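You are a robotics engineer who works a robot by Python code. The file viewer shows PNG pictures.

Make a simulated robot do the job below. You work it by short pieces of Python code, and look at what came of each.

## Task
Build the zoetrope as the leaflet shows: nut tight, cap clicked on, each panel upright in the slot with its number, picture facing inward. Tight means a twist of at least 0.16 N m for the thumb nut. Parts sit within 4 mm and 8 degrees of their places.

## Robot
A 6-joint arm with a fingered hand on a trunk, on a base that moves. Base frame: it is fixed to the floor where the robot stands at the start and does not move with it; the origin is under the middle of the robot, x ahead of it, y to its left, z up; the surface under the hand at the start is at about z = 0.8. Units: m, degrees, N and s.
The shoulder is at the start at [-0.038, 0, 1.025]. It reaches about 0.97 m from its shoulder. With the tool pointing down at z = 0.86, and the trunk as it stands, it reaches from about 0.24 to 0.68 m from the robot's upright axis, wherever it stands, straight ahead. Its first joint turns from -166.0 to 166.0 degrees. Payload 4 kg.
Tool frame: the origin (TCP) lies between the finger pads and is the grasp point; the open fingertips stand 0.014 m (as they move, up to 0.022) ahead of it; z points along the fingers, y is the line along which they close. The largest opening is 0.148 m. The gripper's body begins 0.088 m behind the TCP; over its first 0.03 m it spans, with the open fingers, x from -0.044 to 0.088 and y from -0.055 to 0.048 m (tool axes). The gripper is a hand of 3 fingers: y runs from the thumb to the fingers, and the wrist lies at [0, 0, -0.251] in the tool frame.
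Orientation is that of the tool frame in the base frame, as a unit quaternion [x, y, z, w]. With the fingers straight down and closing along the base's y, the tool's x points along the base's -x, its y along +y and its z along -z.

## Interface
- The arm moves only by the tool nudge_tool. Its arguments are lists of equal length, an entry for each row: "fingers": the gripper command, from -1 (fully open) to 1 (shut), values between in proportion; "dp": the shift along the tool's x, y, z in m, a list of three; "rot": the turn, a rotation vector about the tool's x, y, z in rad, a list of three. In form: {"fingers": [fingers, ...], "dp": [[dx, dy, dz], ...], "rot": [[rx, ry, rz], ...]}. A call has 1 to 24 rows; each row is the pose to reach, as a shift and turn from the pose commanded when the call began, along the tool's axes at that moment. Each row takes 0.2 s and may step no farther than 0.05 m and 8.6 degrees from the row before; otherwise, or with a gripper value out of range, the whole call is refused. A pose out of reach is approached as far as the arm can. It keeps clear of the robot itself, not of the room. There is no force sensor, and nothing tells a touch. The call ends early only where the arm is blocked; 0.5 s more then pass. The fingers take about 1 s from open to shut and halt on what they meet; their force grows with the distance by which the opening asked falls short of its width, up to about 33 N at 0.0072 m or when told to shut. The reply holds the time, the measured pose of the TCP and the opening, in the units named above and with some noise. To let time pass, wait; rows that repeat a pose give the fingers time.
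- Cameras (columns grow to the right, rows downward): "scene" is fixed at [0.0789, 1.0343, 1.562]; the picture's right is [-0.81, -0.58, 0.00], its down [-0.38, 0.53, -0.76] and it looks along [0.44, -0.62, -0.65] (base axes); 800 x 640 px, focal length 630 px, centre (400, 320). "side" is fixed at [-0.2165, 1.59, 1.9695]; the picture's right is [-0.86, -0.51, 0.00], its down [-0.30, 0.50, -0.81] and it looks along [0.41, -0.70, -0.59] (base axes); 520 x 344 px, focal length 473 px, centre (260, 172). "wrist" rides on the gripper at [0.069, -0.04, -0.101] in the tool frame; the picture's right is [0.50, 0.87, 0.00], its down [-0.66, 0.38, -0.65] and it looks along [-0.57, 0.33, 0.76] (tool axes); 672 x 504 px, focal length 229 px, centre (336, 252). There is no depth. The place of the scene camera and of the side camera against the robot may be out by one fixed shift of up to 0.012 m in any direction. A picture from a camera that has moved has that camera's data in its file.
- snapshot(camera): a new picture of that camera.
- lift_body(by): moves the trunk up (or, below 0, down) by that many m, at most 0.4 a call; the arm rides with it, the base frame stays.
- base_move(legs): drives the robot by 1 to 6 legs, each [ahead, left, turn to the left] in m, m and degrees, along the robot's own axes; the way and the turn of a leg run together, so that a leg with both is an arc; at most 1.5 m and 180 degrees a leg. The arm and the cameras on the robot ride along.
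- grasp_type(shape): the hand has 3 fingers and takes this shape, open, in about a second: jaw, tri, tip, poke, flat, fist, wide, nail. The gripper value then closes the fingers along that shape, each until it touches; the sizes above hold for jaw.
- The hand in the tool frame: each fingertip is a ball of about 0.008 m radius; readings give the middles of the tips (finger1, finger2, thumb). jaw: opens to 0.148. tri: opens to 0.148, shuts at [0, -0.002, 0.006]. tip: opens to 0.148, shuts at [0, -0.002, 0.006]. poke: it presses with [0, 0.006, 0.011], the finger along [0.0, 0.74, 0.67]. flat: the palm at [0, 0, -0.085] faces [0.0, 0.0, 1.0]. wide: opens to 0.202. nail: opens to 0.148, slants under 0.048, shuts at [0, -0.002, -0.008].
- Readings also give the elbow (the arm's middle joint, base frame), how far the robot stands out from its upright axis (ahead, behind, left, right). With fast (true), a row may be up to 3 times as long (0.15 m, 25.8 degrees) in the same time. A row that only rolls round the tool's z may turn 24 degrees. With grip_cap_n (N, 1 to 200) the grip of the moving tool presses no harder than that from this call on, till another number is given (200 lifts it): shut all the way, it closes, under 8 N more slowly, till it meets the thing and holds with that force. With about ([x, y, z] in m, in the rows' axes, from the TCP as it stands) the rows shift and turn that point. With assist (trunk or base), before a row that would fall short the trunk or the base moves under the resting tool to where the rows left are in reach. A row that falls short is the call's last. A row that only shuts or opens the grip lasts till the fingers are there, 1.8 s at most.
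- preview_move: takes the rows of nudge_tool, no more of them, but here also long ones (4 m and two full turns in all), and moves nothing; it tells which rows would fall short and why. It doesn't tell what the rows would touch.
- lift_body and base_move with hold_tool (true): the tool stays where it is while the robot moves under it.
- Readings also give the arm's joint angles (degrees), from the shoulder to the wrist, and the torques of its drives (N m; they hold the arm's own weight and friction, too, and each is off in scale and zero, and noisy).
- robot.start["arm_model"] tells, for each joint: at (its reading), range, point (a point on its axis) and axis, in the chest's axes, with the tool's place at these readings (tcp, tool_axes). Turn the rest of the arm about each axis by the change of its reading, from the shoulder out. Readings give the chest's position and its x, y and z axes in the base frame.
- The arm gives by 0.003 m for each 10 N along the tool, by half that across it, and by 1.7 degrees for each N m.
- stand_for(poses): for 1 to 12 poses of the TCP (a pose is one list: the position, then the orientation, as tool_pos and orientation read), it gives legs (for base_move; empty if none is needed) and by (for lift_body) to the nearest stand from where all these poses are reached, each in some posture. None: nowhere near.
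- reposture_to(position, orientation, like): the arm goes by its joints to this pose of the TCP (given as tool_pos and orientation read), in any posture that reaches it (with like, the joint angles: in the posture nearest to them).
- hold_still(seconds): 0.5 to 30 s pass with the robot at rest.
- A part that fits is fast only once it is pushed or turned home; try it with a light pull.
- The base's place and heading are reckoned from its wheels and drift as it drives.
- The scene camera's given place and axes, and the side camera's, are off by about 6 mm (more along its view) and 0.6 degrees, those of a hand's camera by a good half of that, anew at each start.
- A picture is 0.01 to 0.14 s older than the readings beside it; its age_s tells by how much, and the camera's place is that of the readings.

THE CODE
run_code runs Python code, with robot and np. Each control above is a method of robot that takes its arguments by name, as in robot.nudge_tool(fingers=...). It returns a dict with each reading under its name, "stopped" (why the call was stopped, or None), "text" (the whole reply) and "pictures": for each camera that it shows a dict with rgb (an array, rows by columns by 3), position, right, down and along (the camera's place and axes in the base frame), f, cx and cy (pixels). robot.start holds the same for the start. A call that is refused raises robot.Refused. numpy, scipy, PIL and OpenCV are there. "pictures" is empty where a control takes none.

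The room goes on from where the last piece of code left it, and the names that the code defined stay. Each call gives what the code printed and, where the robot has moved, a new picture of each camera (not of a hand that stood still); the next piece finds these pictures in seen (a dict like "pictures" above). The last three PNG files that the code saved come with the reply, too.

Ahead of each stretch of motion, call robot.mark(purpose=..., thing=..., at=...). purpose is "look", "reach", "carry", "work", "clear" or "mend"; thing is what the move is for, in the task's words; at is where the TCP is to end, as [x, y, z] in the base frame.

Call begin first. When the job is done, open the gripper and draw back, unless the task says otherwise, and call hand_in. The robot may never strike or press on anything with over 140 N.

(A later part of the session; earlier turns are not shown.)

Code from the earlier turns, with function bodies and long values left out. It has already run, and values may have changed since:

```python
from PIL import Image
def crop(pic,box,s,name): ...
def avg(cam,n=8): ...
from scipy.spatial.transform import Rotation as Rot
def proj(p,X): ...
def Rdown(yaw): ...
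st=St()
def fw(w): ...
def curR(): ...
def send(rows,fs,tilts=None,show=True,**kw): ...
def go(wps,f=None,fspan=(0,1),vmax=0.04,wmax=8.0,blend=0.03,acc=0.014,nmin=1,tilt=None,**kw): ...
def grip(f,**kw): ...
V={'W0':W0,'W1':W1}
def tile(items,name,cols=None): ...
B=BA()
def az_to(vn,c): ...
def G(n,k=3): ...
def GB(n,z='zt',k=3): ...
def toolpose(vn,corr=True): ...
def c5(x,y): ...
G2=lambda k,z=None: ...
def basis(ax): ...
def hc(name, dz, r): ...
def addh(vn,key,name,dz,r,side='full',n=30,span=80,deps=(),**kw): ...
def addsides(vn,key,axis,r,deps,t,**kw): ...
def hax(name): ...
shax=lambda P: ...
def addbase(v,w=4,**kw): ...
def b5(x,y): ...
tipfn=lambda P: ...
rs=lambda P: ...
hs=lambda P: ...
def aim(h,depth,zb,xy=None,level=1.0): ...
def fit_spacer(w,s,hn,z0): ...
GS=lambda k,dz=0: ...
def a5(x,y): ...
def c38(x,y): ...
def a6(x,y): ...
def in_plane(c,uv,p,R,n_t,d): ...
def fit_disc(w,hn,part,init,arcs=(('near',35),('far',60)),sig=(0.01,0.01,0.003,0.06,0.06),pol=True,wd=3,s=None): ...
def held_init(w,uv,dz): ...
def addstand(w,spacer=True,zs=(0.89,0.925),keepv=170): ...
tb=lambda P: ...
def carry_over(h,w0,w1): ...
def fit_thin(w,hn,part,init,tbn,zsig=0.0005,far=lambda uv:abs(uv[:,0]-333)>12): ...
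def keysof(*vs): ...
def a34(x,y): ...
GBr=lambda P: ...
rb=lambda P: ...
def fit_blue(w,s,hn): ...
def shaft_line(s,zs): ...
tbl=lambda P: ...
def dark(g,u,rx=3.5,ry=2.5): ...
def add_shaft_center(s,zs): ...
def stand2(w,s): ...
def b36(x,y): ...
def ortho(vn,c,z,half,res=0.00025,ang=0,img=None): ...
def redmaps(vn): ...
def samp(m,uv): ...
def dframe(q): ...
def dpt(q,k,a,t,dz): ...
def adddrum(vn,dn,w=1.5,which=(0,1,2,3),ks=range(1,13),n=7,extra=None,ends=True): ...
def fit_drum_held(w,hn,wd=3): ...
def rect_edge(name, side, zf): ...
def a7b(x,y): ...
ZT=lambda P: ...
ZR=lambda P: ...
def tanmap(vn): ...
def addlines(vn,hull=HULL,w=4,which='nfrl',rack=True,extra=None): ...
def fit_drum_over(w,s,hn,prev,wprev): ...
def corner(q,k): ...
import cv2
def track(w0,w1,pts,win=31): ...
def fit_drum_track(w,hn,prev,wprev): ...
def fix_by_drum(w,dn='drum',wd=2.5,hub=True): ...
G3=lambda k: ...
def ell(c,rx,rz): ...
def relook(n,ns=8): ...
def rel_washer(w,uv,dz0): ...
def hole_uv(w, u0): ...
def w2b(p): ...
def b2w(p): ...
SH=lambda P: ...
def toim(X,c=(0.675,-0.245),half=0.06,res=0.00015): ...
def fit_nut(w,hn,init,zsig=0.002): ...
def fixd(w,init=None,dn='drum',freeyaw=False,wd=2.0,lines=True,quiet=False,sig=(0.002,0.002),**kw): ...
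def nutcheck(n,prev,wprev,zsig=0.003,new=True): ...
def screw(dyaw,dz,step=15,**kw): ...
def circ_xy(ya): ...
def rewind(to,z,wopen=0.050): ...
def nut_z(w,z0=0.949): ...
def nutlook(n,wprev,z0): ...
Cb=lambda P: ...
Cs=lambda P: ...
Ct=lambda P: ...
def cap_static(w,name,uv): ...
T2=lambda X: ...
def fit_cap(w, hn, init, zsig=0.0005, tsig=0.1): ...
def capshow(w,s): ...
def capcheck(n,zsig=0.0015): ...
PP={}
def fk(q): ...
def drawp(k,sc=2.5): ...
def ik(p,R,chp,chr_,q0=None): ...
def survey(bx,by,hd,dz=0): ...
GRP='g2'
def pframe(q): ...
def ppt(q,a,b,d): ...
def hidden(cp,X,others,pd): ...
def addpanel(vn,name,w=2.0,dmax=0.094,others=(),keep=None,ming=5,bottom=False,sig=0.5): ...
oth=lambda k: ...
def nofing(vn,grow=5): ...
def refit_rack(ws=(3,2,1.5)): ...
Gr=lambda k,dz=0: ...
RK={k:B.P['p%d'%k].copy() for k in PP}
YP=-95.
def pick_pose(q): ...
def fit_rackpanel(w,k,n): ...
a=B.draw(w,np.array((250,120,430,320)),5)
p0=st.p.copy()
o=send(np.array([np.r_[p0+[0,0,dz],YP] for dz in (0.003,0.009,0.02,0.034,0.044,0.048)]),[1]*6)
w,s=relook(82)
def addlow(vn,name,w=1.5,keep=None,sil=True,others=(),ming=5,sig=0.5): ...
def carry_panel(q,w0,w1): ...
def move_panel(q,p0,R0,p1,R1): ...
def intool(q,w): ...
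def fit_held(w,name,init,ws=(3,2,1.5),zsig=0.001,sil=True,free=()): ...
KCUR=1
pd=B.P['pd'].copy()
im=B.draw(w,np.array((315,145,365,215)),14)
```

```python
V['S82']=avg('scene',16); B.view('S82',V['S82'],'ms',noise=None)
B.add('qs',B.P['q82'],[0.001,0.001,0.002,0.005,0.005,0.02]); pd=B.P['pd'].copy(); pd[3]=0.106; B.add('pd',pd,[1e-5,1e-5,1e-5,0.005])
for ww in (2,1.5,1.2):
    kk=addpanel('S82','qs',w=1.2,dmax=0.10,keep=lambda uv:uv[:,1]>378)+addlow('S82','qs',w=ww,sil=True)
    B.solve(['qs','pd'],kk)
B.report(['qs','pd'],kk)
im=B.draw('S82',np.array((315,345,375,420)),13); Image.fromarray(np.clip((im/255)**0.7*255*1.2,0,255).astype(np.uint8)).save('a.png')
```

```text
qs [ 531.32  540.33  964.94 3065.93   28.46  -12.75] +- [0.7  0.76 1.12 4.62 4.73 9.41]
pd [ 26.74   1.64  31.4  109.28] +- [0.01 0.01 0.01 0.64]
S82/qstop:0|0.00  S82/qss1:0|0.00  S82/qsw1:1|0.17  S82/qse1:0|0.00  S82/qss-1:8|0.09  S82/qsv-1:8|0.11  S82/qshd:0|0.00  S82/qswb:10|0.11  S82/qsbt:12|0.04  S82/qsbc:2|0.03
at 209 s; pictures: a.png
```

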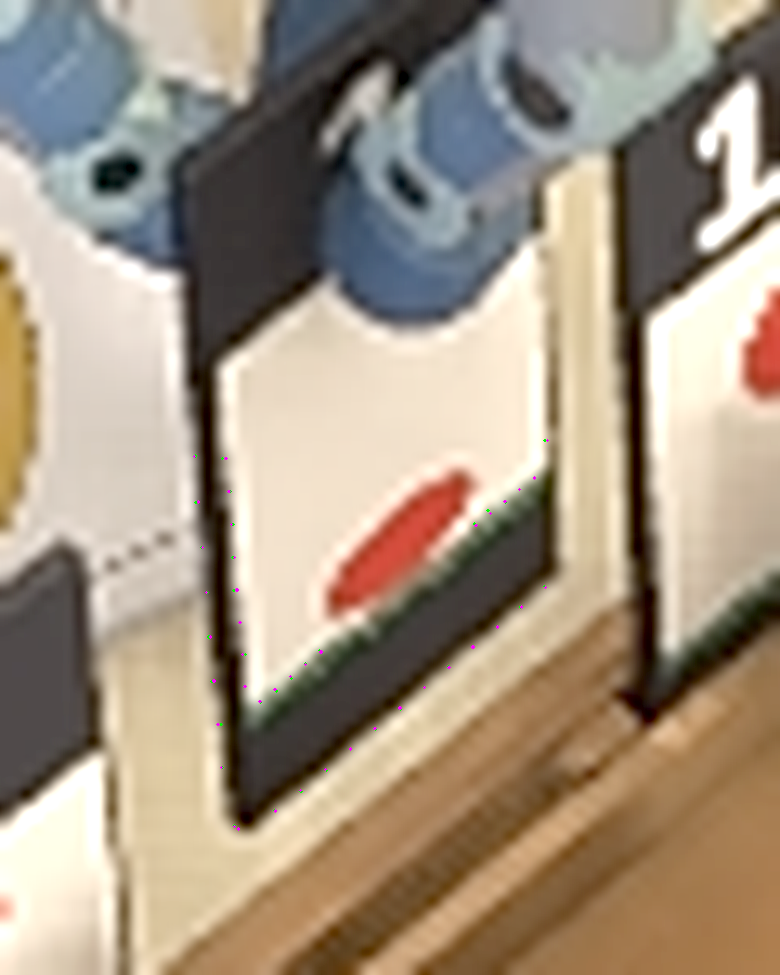

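```python
import types
def res1(s,k,P,c=None):
    o=s.obs[k]
    if len(o['q'])==0: return np.zeros(0)
    e=proj(c or s.cam(k[0],P),o['fn'](P))-o['q']
    if o['nn'] is None: return e.ravel()
    r=(e*o['nn']).sum(1)
    return r-o['bias'](P) if 'bias' in o else r
B.res1=types.MethodType(res1,B)
B.add('eb',[0.0002,0.0002,0.0002,0.0002],[0.0004]*4)  # in 1/1000 px: hand outline, hand picture border, scene outline, scene border
B.add('pd',[0.027,0.0017,0.0314,0.110],[0.002,0.001,0.003,0.0005]); B.add('pb',[0.0013,0.0002],[0.001,0.0004]); B.add('pw',[0.0894],[0.002])
def addpanel(vn,name,w=2.0,dmax=0.094,others=(),keep=None,ming=5,sig=0.5,num=0,foot=False,sil=True):
    q=B.P[name]; pd=B.P['pd']; cam=B.cam(vn); o,u,n,v=pframe(q); rel=cam['position']-o
    fs=1 if rel@n>0 else -1; E=[]; fb=lambda P:P['pd'][1]+P['pb'][1]; hw=lambda P:P['pd'][0]-P['pb'][0]
    E.append(('top',lambda P,t,b=-fs:ppt(P[name],t,b*P['pd'][1],0),np.linspace(-.024,.024,13),None))
    for sg in (1,-1):
        vis=sg*(rel@u)>pd[0]; dm=dmax if (vis or fs<0) else pd[2]-0.003
        E.append(('s%d'%sg,lambda P,t,sg=sg,b=(-fs if vis else fs):ppt(P[name],sg*P['pd'][0],b*P['pd'][1],t),np.linspace(0.003,dm,14 if dm>0.04 else 7),None))
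        if fs>0 and vis: E.append(('v%d'%sg,lambda P,t,sg=sg:ppt(P[name],sg*hw(P),fb(P),t),np.linspace(pd[2]+0.005,0.083,12),-sg*u))
        if not vis: E.append(('e%d'%sg,lambda P,t,sg=sg:ppt(P[name],sg*P['pd'][0],t,0),np.array([-0.0003,0.0003]),None))
        if vis and foot: E.append(('bc',lambda P,t,sg=sg:ppt(P[name],sg*P['pd'][0],t,P['pd'][3]),np.array([-0.0002,0.0002]),None))
    if fs>0:
        E.append(('hd',lambda P,t:ppt(P[name],t,fb(P),P['pd'][2]),np.r_[np.linspace(-.023,-.015,5),np.linspace(.015,.023,5)],-v))
        E.append(('wb',lambda P,t:ppt(P[name],t,fb(P),P['pw'][0]),np.r_[np.linspace(-.023,-.015,5),np.linspace(.015,.023,5)] if num==1 else np.linspace(-.022,.022,14),v))
    if foot: E.append(('bt',lambda P,t:ppt(P[name],t,fs*P['pd'][1],P['pd'][3]),np.linspace(-.022,.024,12),None))
    kk=[]
    for key,f,t,out in E:
        B.obs.pop((vn,name+key),None)
        if out is None and not sil and key in('bt','bc'): continue
        X=f(B.P,t); ok=((X-cam['position'])@cam['along']>0.03)&~hidden(cam['position'],X,others,pd)
        if not ok.any(): continue
        t=t[ok]; X=X[ok]; m=len(t)//2; u0=proj(cam,X[m]); d=proj(cam,f(B.P,t[m:m+1]+1e-4)[0])-u0
        ref=u0-proj(cam,ppt(q,0,0,0.02 if key[0]!='b' else 0.09)) if out is None else proj(cam,X[m]+out*1e-3)-u0
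        sgn=np.sign(np.array([d[1],-d[0]])@ref)
        B.curve(vn,name+key,f,[name,'pd','pb','pw','eb'],t,w=w if key[0]!='b' else min(w,1.5),pol=sgn*(np.array([1,.6,.5]) if out is None else np.array([.7,1,.9])),ming=ming,keep=keep,sig=sig*(2 if key[0] in 'e' or key=='bc' else 1))
        B.obs[(vn,name+key)]['bias']=lambda P,i=(out is not None)+2*(vn[0]!='W'),sgn=sgn:sgn*1000*P['eb'][i]; kk.append((vn,name+key))
    return kk
for k in [k for k in B.obs if k[1][0] in 'pq' and k[1][1:2].isdigit() or k[1].startswith('qs')]: del B.obs[k]
for k in PP: B.add('p%d'%k,RK[k],[0.002,0.002,0.0003,0.004,0.002,0.001])
for ww in (2.5,1.5,1.5):
    kk=[]
    for k in PP: kk+=addpanel('SP','p%d'%k,w=1.5,others=oth(k),sig=0.6,num=k)
    for vn,ks in (('W79',(1,6,10,9,5)),('W80',(1,6,10,9,5,2)),('W82',(6,9,5))):
        for k in ks: kk+=addpanel(vn,'p%d'%k,w=ww,others=oth(k),keep=nofing(vn),num=k)
    kk+=addpanel('W82','q82',w=ww,dmax=0.105,keep=nofing('W82'),num=1,foot=True)+addpanel('S82','q82',w=1.5,dmax=0.105,keep=lambda uv:uv[:,1]>378,num=1,foot=True)
    B.solve(['pd','pb','pw','eb','q82','n_W79','n_W80','n_W82','g2']+['p%d'%k for k in PP],kk+keysof('W79'),it=3)
B.report(['pd','pb','pw','eb','q82','g2','n_W79','n_W80','n_W82']+['p%d'%k for k in (1,6,10,9,5,2)],keysof('W82','W80'))
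t=intool(B.P['q82'],'W82'); print(np.round(t[:3]*1000,1),np.round(np.degrees(t[3:]),2),np.round(ppt(t,0,0,B.P['pd'][3])*1000,1))
im=B.draw(w,np.array((315,145,365,215)),14); Image.fromarray(np.clip((im/255)**0.7*255*1.2,0,255).astype(np.uint8)).save('a.png')
```

```text
pd [ 26.84   1.77  31.01 109.88] +- [0.07 0.06 0.31 0.4 ]
pb [1.76 0.39] +- [0.16 0.1 ]
pw [88.18] +- [0.4]
eb [0.2  0.4  0.16 0.11] +- [0.1  0.07 0.06 0.1 ]
q82 [ 530.79  541.33  964.6  3063.27   37.87  -24.97] +- [0.26 0.45 0.39 3.1  2.06 4.86]
g2 [ 2.74 -1.96  1.98] +- [0.55 0.39 1.07]
n_W79 [-0.09 -0.58 -0.93 -1.06  0.53  0.84] +- [0.35 0.35 0.21 0.66 0.78 0.9 ]
n_W80 [ 0.01  0.06  1.23 -0.98 -0.22  0.08] +- [0.35 0.35 0.16 0.97 0.87 0.9 ]
n_W82 [ 0.08  0.51 -0.54  1.26  0.1  -0.85] +- [0.35 0.35 0.2  1.11 1.05 0.92]
p1 [ 534.15  541.42  917.99 3056.41   -0.01   -0.09] +- [0.17 0.21 0.22 1.76 1.18 0.95]
p6 [ 540.13  611.35  918.07 3056.57   -0.78   -0.04] +- [0.19 0.17 0.2  1.48 1.1  0.95]
p10 [ 528.18  471.56  917.92 3054.95    0.11    0.09] +- [0.16 0.29 0.22 1.98 1.21 0.99]
p9 [ 409.48  552.22  917.96 3053.01    0.15   -0.58] +- [0.14 0.18 0.16 2.45 1.34 0.85]
p5 [ 403.39  482.27  918.03 3052.14    1.23   -0.01] +- [0.13 0.2  0.17 1.64 1.18 0.93]
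p2 [ 415.66  622.    917.91 3055.08    0.13   -0.05] +- [0.19 0.2  0.26 3.49 1.77 0.99]
W80/p1top:9|0.03  W80/p1s1:7|0.11  W80/p1e1:2|0.14  W80/p1s-1:13|0.10  W80/p1v-1:12|0.05  W80/p1hd:10|0.06  W80/p1wb:10|0.11  W80/p6top:12|0.03  W80/p6s1:7|0.03  W80/p6e1:0|0.00  W80/p6s-1:7|0.04  W80/p6e-1:2|0.04  W80/p6hd:10|0.06  W80/p6wb:14|0.05  W80/p10top:13|0.12  W80/p10s1:7|0.10  W80/p10e1:2|0.06  W80/p10s-1:10|0.16  W80/p10v-1:12|0.04  W80/p10hd:10|0.08  W80/p10wb:14|0.09  W80/p9top:2|0.03  W80/p9s1:13|0.08  W80/p9e1:2|0.12  W80/p9s-1:11|0.07  W80/p5top:13|0.14  W80/p5s1:14|0.08  W80/p5e1:2|0.08  W80/p5s-1:14|0.14  W80/p2top:0|0.00  W80/p2s1:2|0.07  W80/p2e1:0|0.00  W80/p2s-1:0|0.00  W82/p6top:13|0.02  W82/p6s1:7|0.03  W82/p6e1:2|0.05  W82/p6s-1:7|0.07  W82/p6e-1:2|0.15  W82/p6hd:10|0.04  W82/p6wb:14|0.04  W82/p9top:3|0.14  W82/p9s1:14|0.07  W82/p9e1:2|0.11  W82/p9s-1:14|0.10  W82/p5top:13|0.11  W82/p5s1:14|0.08  W82/p5e1:1|0.22  W82/p5s-1:14|0.13  W82/q82top:6|0.05  W82/q82s1:7|0.07  W82/q82e1:2|0.18  W82/q82s-1:12|0.07  W82/q82v-1:12|0.09  W82/q82bc:2|0.11  W82/q82hd:9|0.03  W82/q82wb:6|0.20  W82/q82bt:12|0.11
[ 1.4 -4.9 14.6] [-89.74   2.06  -1.84] [  4.9  -1.  -95.2]
at 209 s; pictures: a.png
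```

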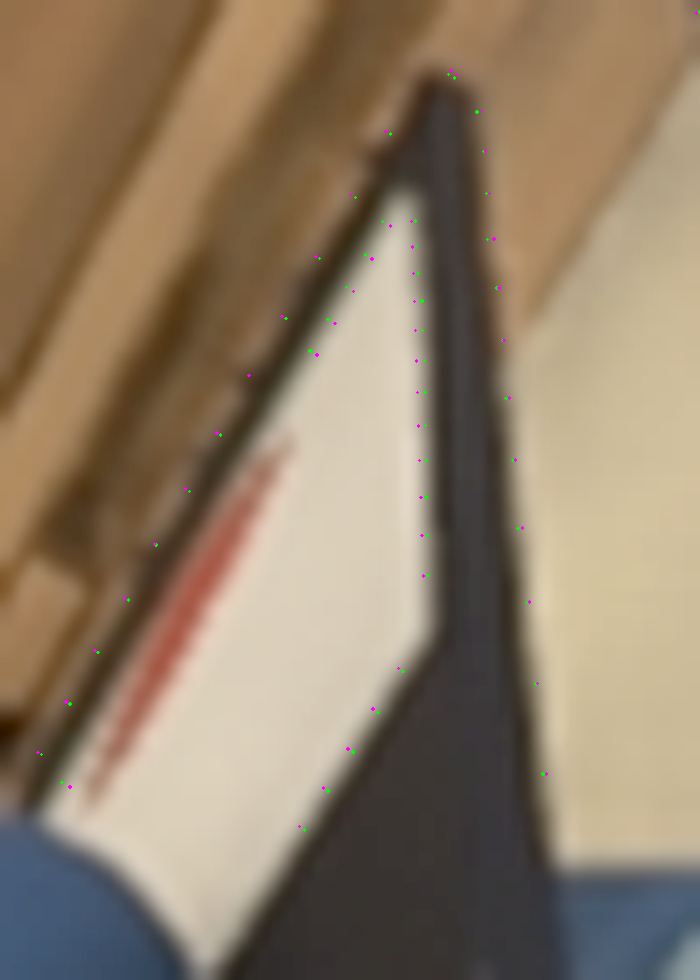

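```python
for k in PP: RK[k]=B.P['p%d'%k].copy()
for i,k in enumerate((10,1,6,11,3,8)): RK[k]=np.r_[np.array([0.52815,0.47160])+i*np.array([0.00604,0.06980]),0.918,np.radians(175.05),0,0]
for i,k in enumerate((5,9,2,7,12,4)): RK[k]=np.r_[np.array([0.40342,0.48230])+i*np.array([0.00606,0.06980]),0.918,np.radians(175.05),0,0]
PH=0.110; B.P['pd'][3]=PH; APO=0.1152
def slot_foot(k,dq,h):
    # middle of slot k, h above the rim's top
    return dpt(dq,k,APO,0.,B.P['dg'][5]-h)
def pmat(q):
    o,u,n,v=pframe(q); return Rot.from_matrix(np.stack([n,u,v],1))
def aim_panel(q,k,dq,h,level=1.0,yaw_near=None,verbose=True):
    """command (p,yaw,tilt) that stands the held panel upright with its foot h above the rim of slot k"""
    az=dq[5]-np.radians(30*k)+np.pi; foot=ppt(q,0,0,PH); T=slot_foot(k,dq,h)
    des=np.r_[0,0,0,az,q[4]*(1-level),q[5]*(1-level)]; dR=pmat(des)*pmat(q).inv()
    g=Rot.from_rotvec([0,0,B.P[GRP][2]]); pw_=b2w(st.p); pn=w2b(T+dR.apply(pw_-foot)); Rn=g.inv()*dR*g*curR()
    x=Rn.apply([-1,0,0]); ya=np.degrees(np.arctan2(x[1],x[0])); ref=st.yaw if yaw_near is None else yaw_near; ya=ref+(ya-ref+180)%360-180
    if verbose:
        n=np.array([np.cos(az),np.sin(az),0]); u=np.array([-n[1],n[0],0]); e=foot-slot_foot(k,dq,0)
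        print('foot: inward %.2f along %.2f above rim %.2f mm; yaw %.2f lean %.2f roll %.2f deg'%(1000*e@n,1000*e@u,1000*e[2],np.degrees((q[3]-az+np.pi)%(2*np.pi)-np.pi),np.degrees(q[4]),np.degrees(q[5])))
    return pn,ya,Rn*Rdown(ya).inv()
DQ=B.P['drum'].copy(); DQ[3:5]=0
pn,ya,tl=aim_panel(B.P['q82'],1,DQ,0.005); print(pn,ya,np.degrees(tl.as_rotvec()))
robot.mark(purpose='carry',thing='panel 1',at=[float(v) for v in pn])
go([([st.p[0],st.p[1],1.06],YP),(pn+[0,0.02,0.03],ya),(pn,ya)],tilt=tl,vmax=0.042,blend=[0.035,0.03],acc=0.012)
w,s=relook(83)
crop(V[w],(0,0,672,504),2,'a.png')
```

```text
foot: inward 75.32 along -410.17 above rim -58.76 mm; yaw 2.58 lean 2.17 roll -1.43 deg
[0.564  0.1259 1.0152] -97.57911213710145 [1.6891 1.9727 0.0269]
t 213.1 cmd [0.564  0.1259 1.0152] yaw -97.6 err mm [-0.1 -0.1 -2.7] deg [ 0.39 -0.    0.17] w 0.0025 stop None
at 213 s; pictures: scene, wrist, side, a.png
```

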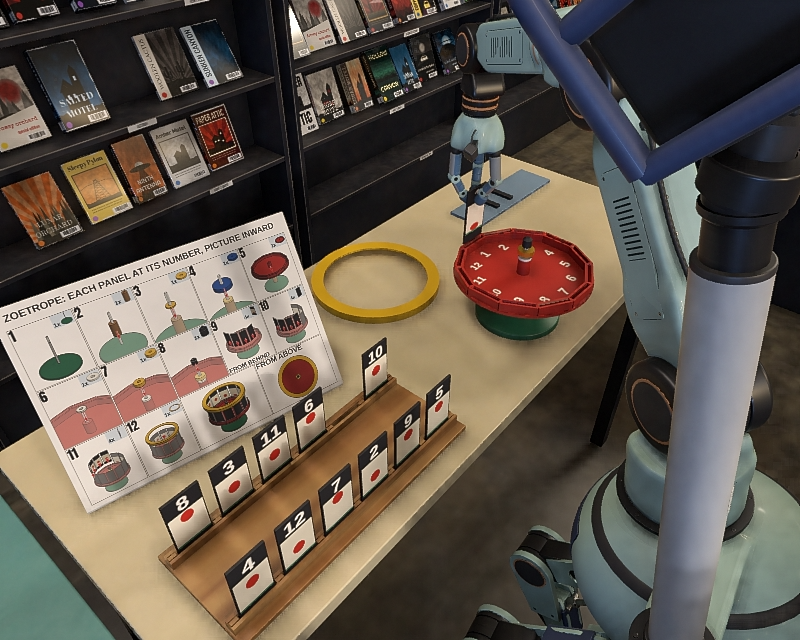

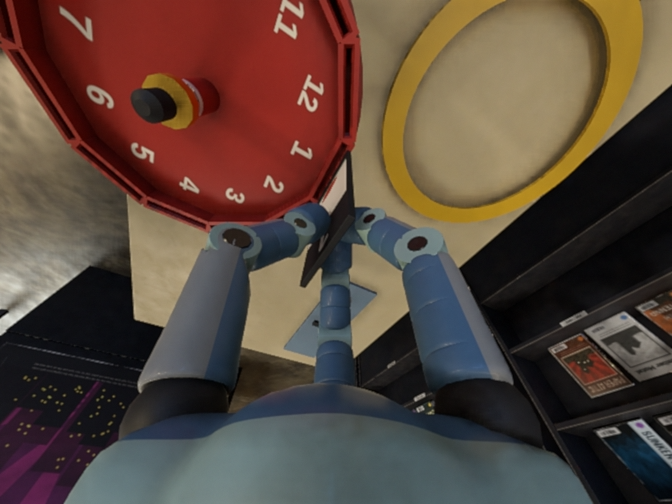

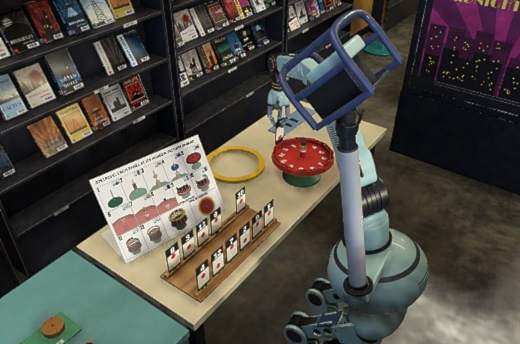

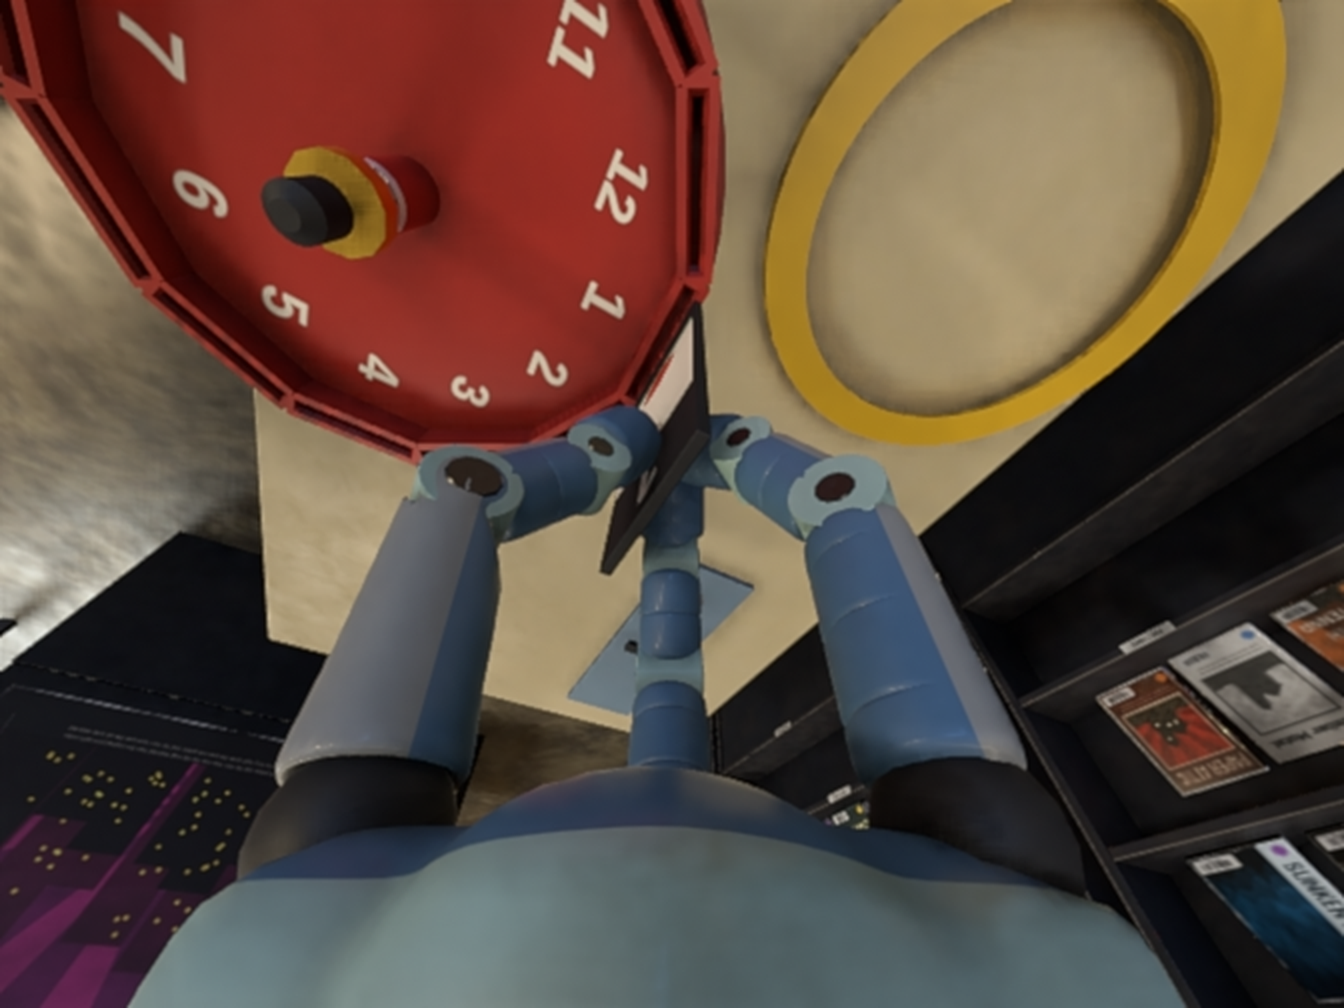

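```python
PLACED={}
def occl_mask(vn,qs,grow=0.003):
    cam=B.cam(vn); m=np.zeros(cam['rgb'].shape[:2],np.uint8)
    for q in qs:
        X=np.array([ppt(q,a*(0.027+grow),b*(0.002+grow/2),d) for a in(-1,1) for b in(-1,1) for d in(-grow,PH if q[2]-PH>0.905 else PH-0.014)])
        if ((X-cam['position'])@cam['along']).min()<0.01: continue
        cv2.fillConvexPoly(m,np.int32(cv2.convexHull(np.float32(np.clip(proj(cam,X),-3000,3000)))),1)
    m=m>0; return lambda uv:~samp(m,uv)
def fix_view(w,held=(),init=None,quiet=False):
    global DQ
    dn='dr'+w; best=None; s0=np.zeros(3) if init is None else np.array(init[:3])
    for k in keysof(w): del B.obs[k]
    for a,b in ((0,0),(.002,0),(-.002,0),(0,.002),(0,-.002),(.003,.003),(-.003,.003),(.003,-.003),(-.003,-.003)):
        B.add('n_'+w,np.r_[s0+[a,b,0],0,0,0],np.r_[[0.003]*3,[0.002]*3],mean=np.zeros(6)); B.add(dn,DQ,[1e-5,1e-5,1e-5,0.002,0.002,0.02])
        ex=occl_mask(w,list(held)+list(PLACED.values()))
        adddrum(w,dn,w=2.5,extra=ex); kk=keysof(w)
        B.run(['n_'+w,dn],kk,ws=(None,2,1.5),it=3)
        r=np.concatenate([B.res1(k,B.P) for k in kk]); sc=(np.abs(r)<0.35).sum()
        if best is None or sc>best[0]: best=(sc,len(r),B.P['n_'+w].copy(),B.P[dn].copy())
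        if sc>0.75*len(r) and sc>50: break
    B.P['n_'+w]=best[2]; B.P[dn]=best[3]; adddrum(w,dn,w=1.5,extra=occl_mask(w,list(held)+list(PLACED.values()))); B.run(['n_'+w,dn],keysof(w),ws=(1.5,))
    p,R=toolpose(w)
    print('drum fit',best[:2],'n',np.round(B.P['n_'+w]*1000,1),'yaw %.2f'%np.degrees(B.P[dn][5]),'tilt',np.round(np.degrees(B.P[dn][3:5]),2),'tool-cmd',np.round((p-b2w(st.p))*1000,1))
    return B.P[dn]
def fit_held(w,name,init,num,ws=(3,2,1.5),zsig=0.0007,foot=True,dmax=0.105):
    B.add(name,init,[0.004,0.004,zsig,0.05,0.05,0.03]); kf=nofing(w)
    for i,ww in enumerate(ws):
        kk=addpanel(w,name,w=ww,dmax=dmax,keep=kf,num=num,foot=foot and i==len(ws)-1)
        B.solve([name],kk,it=4)
    t=intool(B.P[name],w); rr={k[1][len(name):]:B.res1(k,B.P) for k in kk}
    print(' '.join('%s:%d|%.2f'%(k,len(r),np.median(abs(r)) if len(r) else 0) for k,r in rr.items()))
    print('in hand: top',np.round(t[:3]*1000,1),'yaw,lean,roll',np.round(np.degrees(t[3:])+[90,0,0],2),'foot',np.round(ppt(t,0,0,PH)*1000,1)); return B.P[name]
def slot_show(w,s,k,dq,q,name='a.png'):
    a=np.linspace(-1,1,25)*B.P['dg'][4]; sl=[dpt(dq,k,B.P['dg'][j],a,B.P['dg'][5]) for j in (1,2)]
    im=B.draw(w,np.array((295,125,385,235)),8,extra=sl); im=np.clip((im/255)**0.7*255*1.15,0,255).astype(np.uint8)
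    u=proj(B.cam(s),slot_foot(k,dq,0.03)).astype(int)
    tile([(im,(0,0,720,880),1),(V[s],(u[0]-45,u[1]-60,u[0]+45,u[1]+50),8)],name)
q0=carry_panel(B.P['q82'],'W82',w); dq=fix_view(w,[q0]); q=fit_held(w,'q83',carry_panel(B.P['q82'],'W82',w),1)
aim_panel(q,1,dq,0.002); slot_show(w,s,1,dq,q)
Image.fromarray(B.draw(w,np.array((0,0,400,260)),4)).save('b.png')
```

```text
drum fit (np.int64(123), 138) n [-0.1  0.3  0.7 -0.2  0.4 -0. ] yaw 23.02 tilt [-0.02 -0.01] tool-cmd [-0.1 -1.9 -2.2]
top:5|0.05 s1:7|0.05 e1:2|0.12 s-1:12|0.09 v-1:12|0.03 bc:2|0.01 hd:7|0.04 wb:6|0.21 bt:12|0.10
in hand: top [ 1.3 -5.2 14.5] yaw,lean,roll [ 0.02  2.94 -1.64] foot [  4.4   0.5 -95.3]
foot: inward -4.23 along 0.43 above rim 4.18 mm; yaw -0.45 lean 0.68 roll 0.17 deg
at 213 s; pictures: a.png, b.png
```

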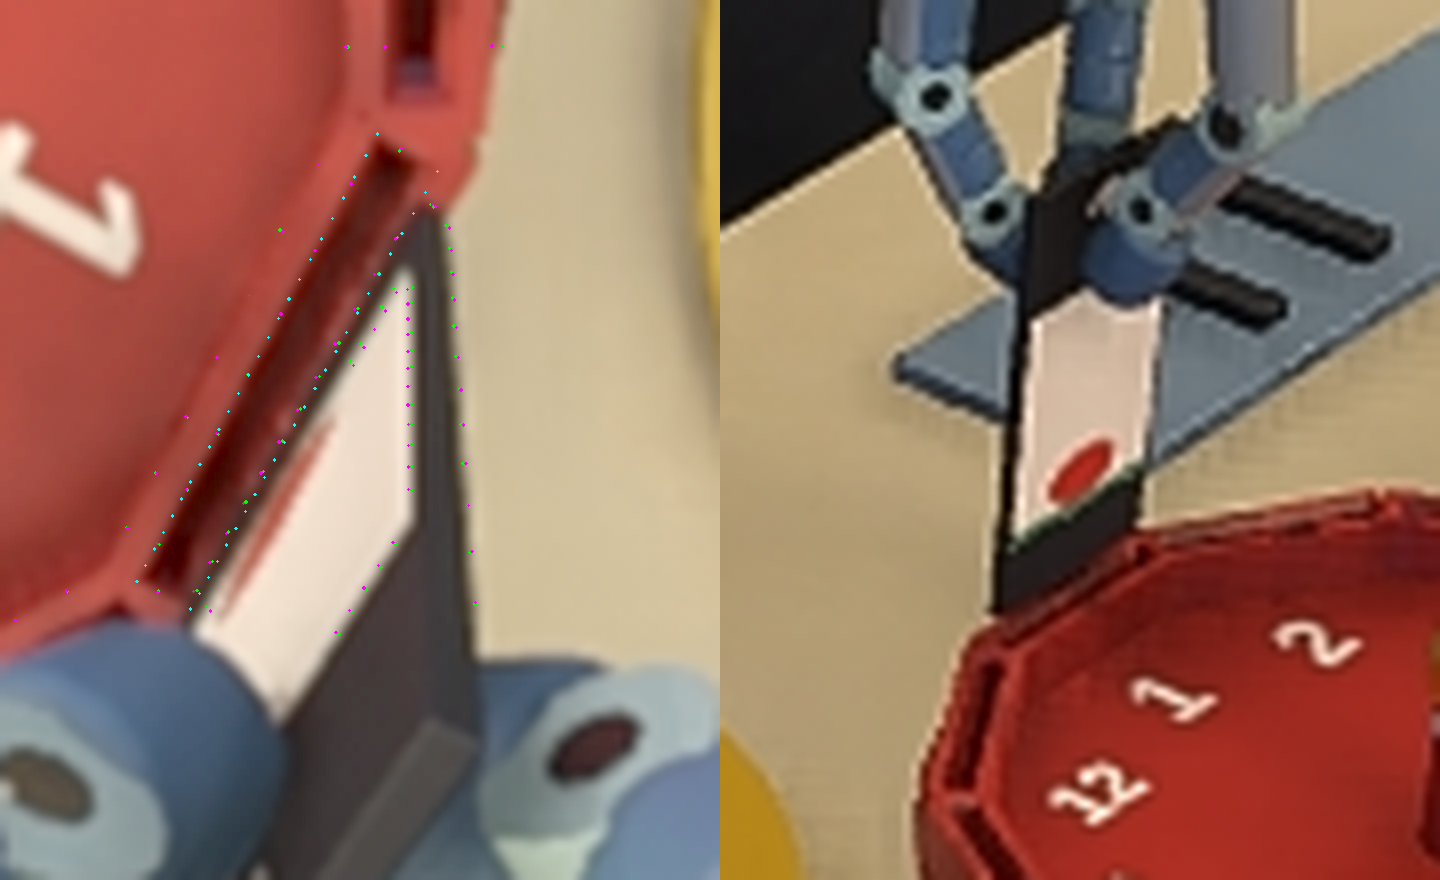

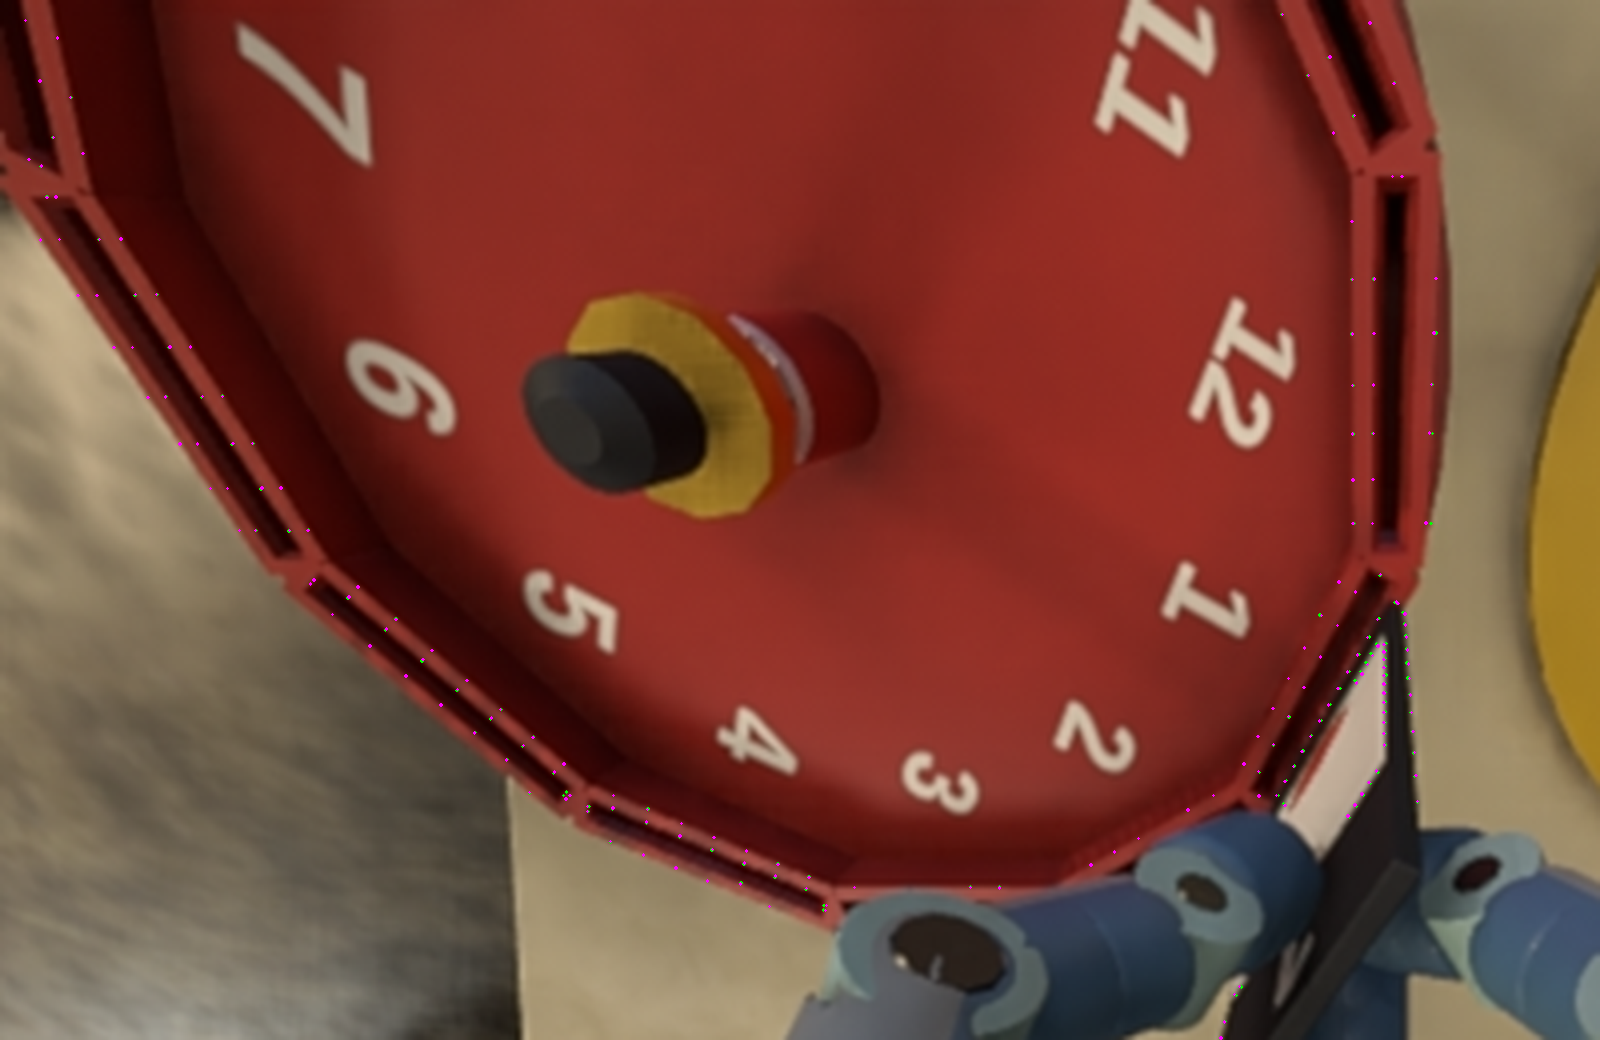

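```python
pn,ya,tl=aim_panel(q,1,dq,0.002,verbose=False)
robot.mark(purpose='carry',thing='panel 1',at=[float(v) for v in pn])
go([(pn,ya)],tilt=tl,nmin=2,acc=0.004)
def slot_check(n,k,qprev,wprev,foot=True,dmax=0.105,init=None):
    w,s=relook(n); q0=carry_panel(qprev,wprev,w); dq=fix_view(w,[q0],init=init); q=fit_held(w,'q%d'%n,carry_panel(qprev,wprev,w),k,foot=foot,dmax=dmax)
    aim_panel(q,k,dq,0); slot_show(w,s,k,dq,q); return w,s,dq,q
w,s,dq,q=slot_check(84,1,q,'W83')
```

```text
t 213.9 cmd [0.561  0.127  1.0129] yaw -97.1 err mm [-0.2 -0.4 -2.7] deg [ 0.44 -0.13  0.21] w 0.0025 stop None
drum fit (np.int64(97), 118) n [-0.6  0.7  0.9  0.3  0.9 -0.1] yaw 23.08 tilt [-0.05  0.02] tool-cmd [-0.6 -0.8 -2.3]
top:6|0.07 s1:7|0.06 e1:2|0.11 s-1:10|0.13 v-1:12|0.02 bc:2|0.59 hd:8|0.04 wb:6|0.03 bt:0|0.00
in hand: top [ 1.6 -5.1 14.5] yaw,lean,roll [ 0.04  2.77 -1.12] foot [  3.8   0.2 -95.4]
foot: inward 0.57 along -1.76 above rim 1.72 mm; yaw 0.07 lean -0.02 roll 0.61 deg
at 214 s; pictures: scene, wrist, side, a.png
```

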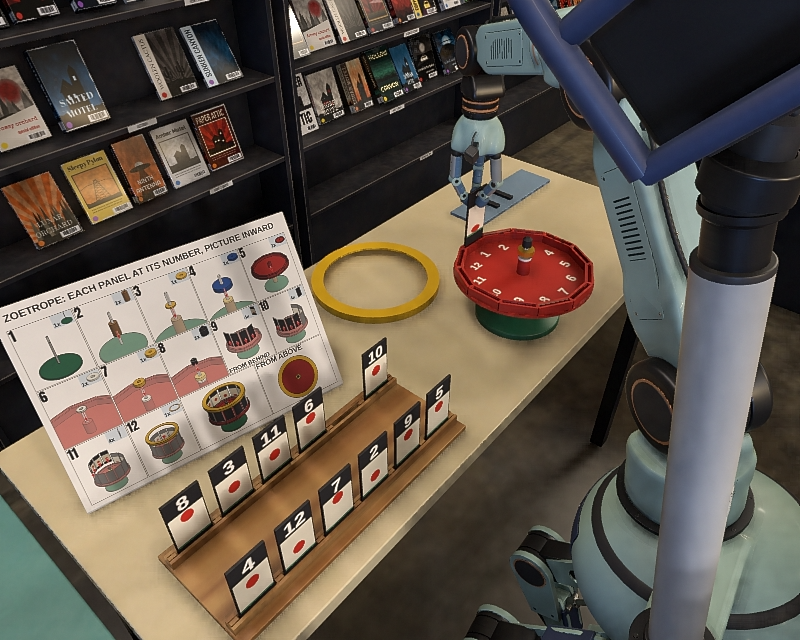

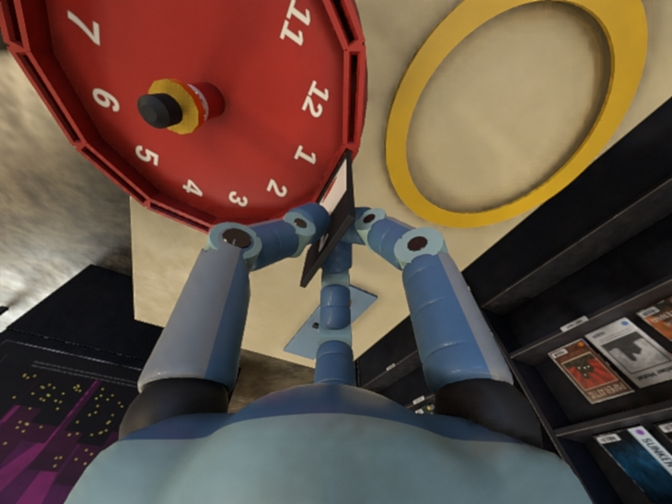

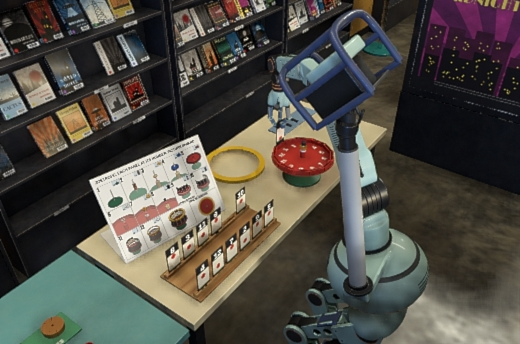

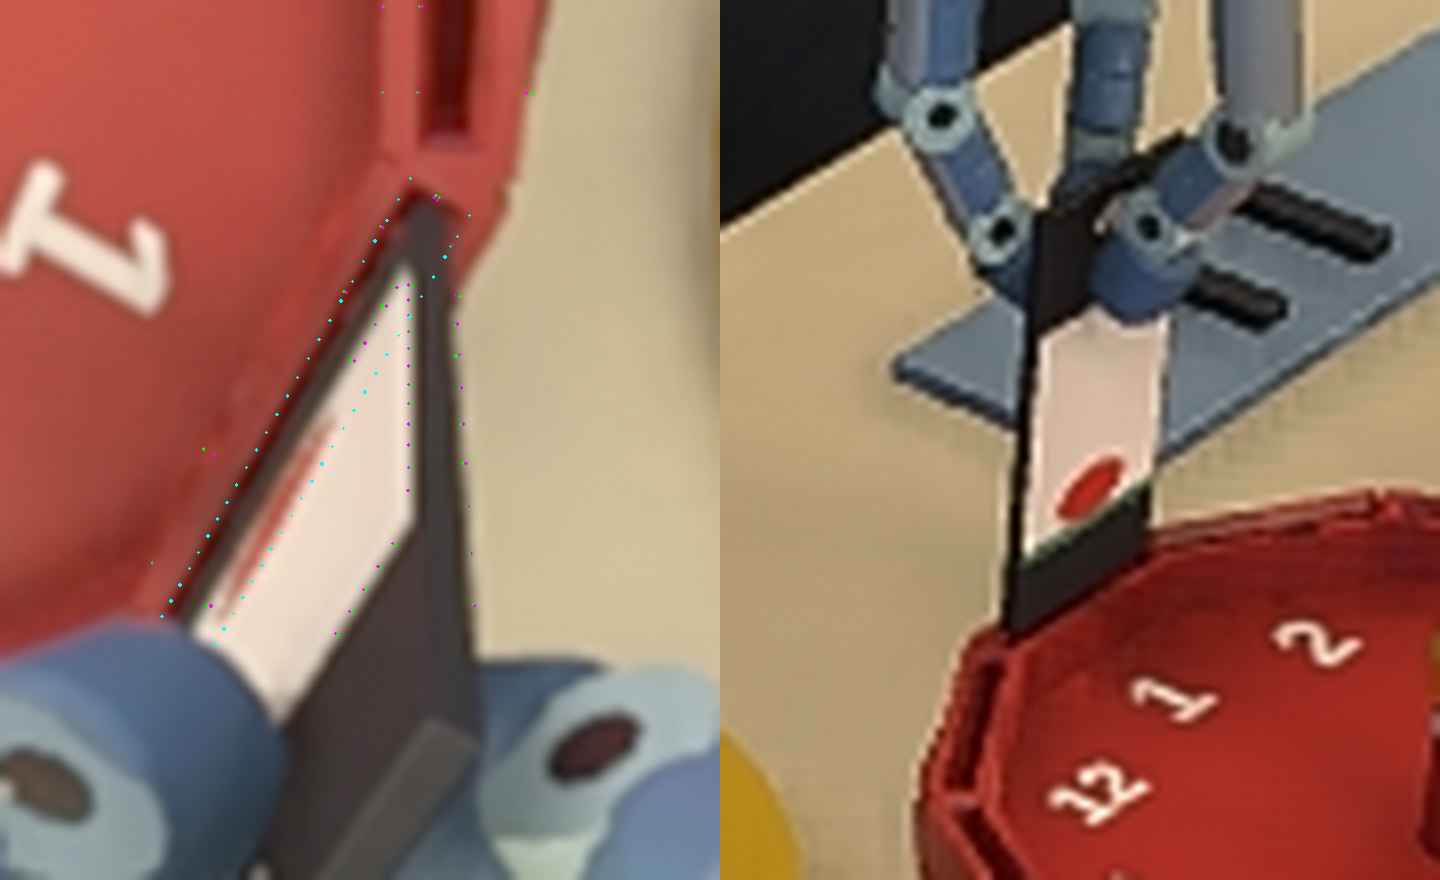

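```python
q=carry_panel(B.P['q83'],'W83',w)*0.6+0.4*q
pn,ya,tl=aim_panel(q,1,dq,0.0017)
robot.mark(purpose='carry',thing='panel 1',at=[float(pn[0]),float(pn[1]),float(pn[2]-0.0165)])
send(np.array([np.r_[pn+[0,0,dz],ya] for dz in (-0.0005,-0.003,-0.007,-0.012,-0.0165)]),[1]*5,tilts=[tl]*5); print(st.last['joint torques'])
w,s,dq,q=slot_check(85,1,q,'W84',foot=False,dmax=0.09)
```

```text
foot: inward 0.43 along -1.36 above rim 1.75 mm; yaw 0.05 lean 0.08 roll 0.31 deg
t 215.3 cmd [0.5614 0.1261 0.9964] yaw -97.2 err mm [ 0.3 -1.  -3.2] deg [ 0.49 -0.15 -0.05] w 0.0025 stop None
[2.59, -26.87, 0.37, -7.46, -0.02, 0.01, -0.06]
drum fit (np.int64(84), 111) n [-0.7  0.9  1.1  0.3  0.7 -0.1] yaw 23.03 tilt [-0.03  0.01] tool-cmd [-0.3 -1.3 -2.3]
top:5|0.06 s1:7|0.04 e1:2|0.12 s-1:11|0.09 v-1:12|0.04 hd:8|0.03 wb:6|0.03
in hand: top [ 1.5 -5.1 14.5] yaw,lean,roll [ 0.02  2.71 -1.21] foot [  3.8   0.1 -95.3]
foot: inward -0.12 along 0.07 above rim -14.75 mm; yaw 0.00 lean -0.16 roll 0.15 deg
at 215 s; pictures: scene, wrist, side, a.png
```

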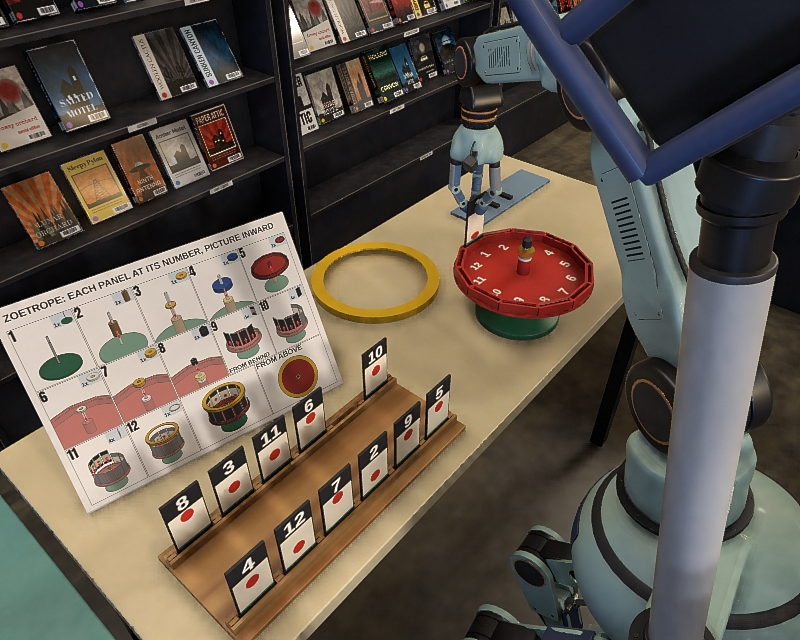

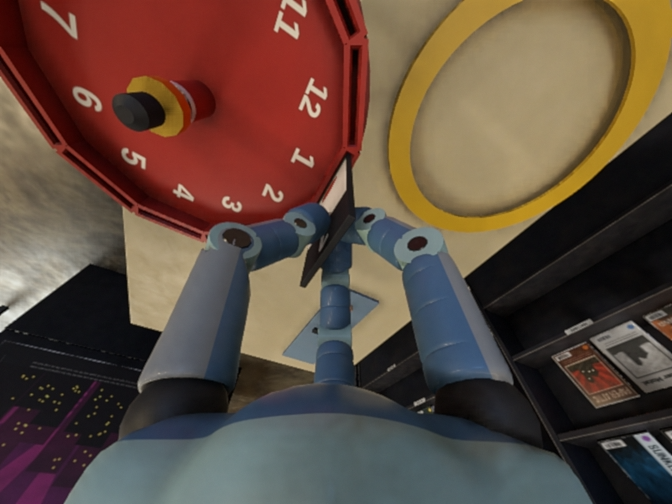

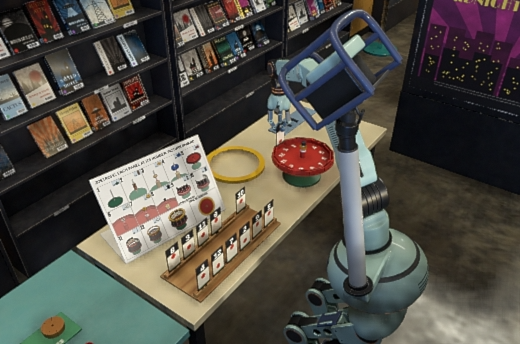

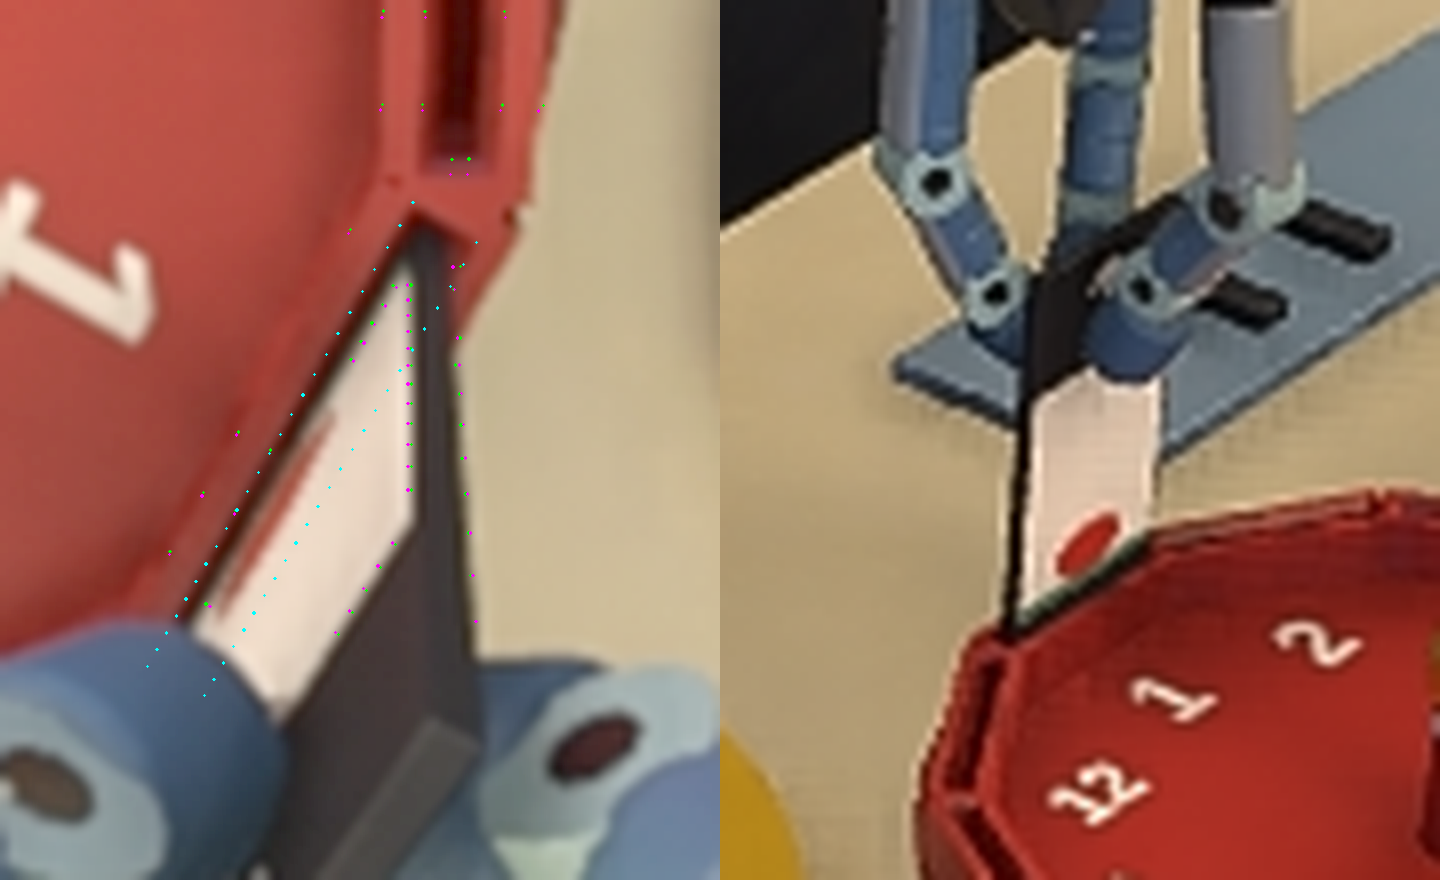

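```python
p0=st.p.copy()
o=send(np.array([np.r_[p0+[0,0,-0.0022],st.yaw]]),[1]); print(o['joint torques'])
robot.mark(purpose='clear',thing='panel 1',at=[float(v) for v in st.p])
o=grip(fw(0.042)); print(o['fingertips'])
w,s=relook(86); dq=fix_view(w,[q],init=B.P['n_W85']); q1=q.copy(); q1[2]-=0.0015
q=fit_held(w,'q86',q1,1,foot=False,dmax=0.088,zsig=0.002); aim_panel(q,1,dq,0); slot_show(w,s,1,dq,q); print(q)
```

```text
t 216.0 cmd [0.5614 0.1261 0.9942] yaw -97.2 err mm [ 0.1 -2.4 -3.3] deg [ 0.49 -0.15 -0.05] w 0.0025 stop None
[1.61, -26.92, 0.58, -6.3, -0.03, 0.07, 0.02]
t 217.2 cmd [0.5614 0.1261 0.9942] yaw -97.2 err mm [ 0.2 -2.4 -3.5] deg [ 0.49 -0.15 -0.05] w 0.0433 stop None
[[0.025, 0.0156, 0.006], [-0.0261, 0.0132, 0.0058], [0.0001, -0.0291, 0.0058]]
drum fit (np.int64(86), 101) n [-0.8  1.3  0.2  0.   0.2 -0.1] yaw 23.11 tilt [-0.01 -0.  ] tool-cmd [-0.7 -1.7 -2.8]
top:10|0.04 s1:7|0.08 e1:2|0.13 s-1:13|0.10 v-1:12|0.13 hd:10|0.07 wb:10|0.05
in hand: top [ 1.2 -4.7 15.7] yaw,lean,roll [ 0.06  2.52 -1.29] foot [  3.6   0.1 -94.2]
foot: inward 0.09 along 0.44 above rim -16.27 mm; yaw -0.01 lean -0.28 roll 0.12 deg
[ 0.5594  0.1216  1.0072  3.0212 -0.0049  0.002 ]
at 217 s; pictures: scene, wrist, side, a.png
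```

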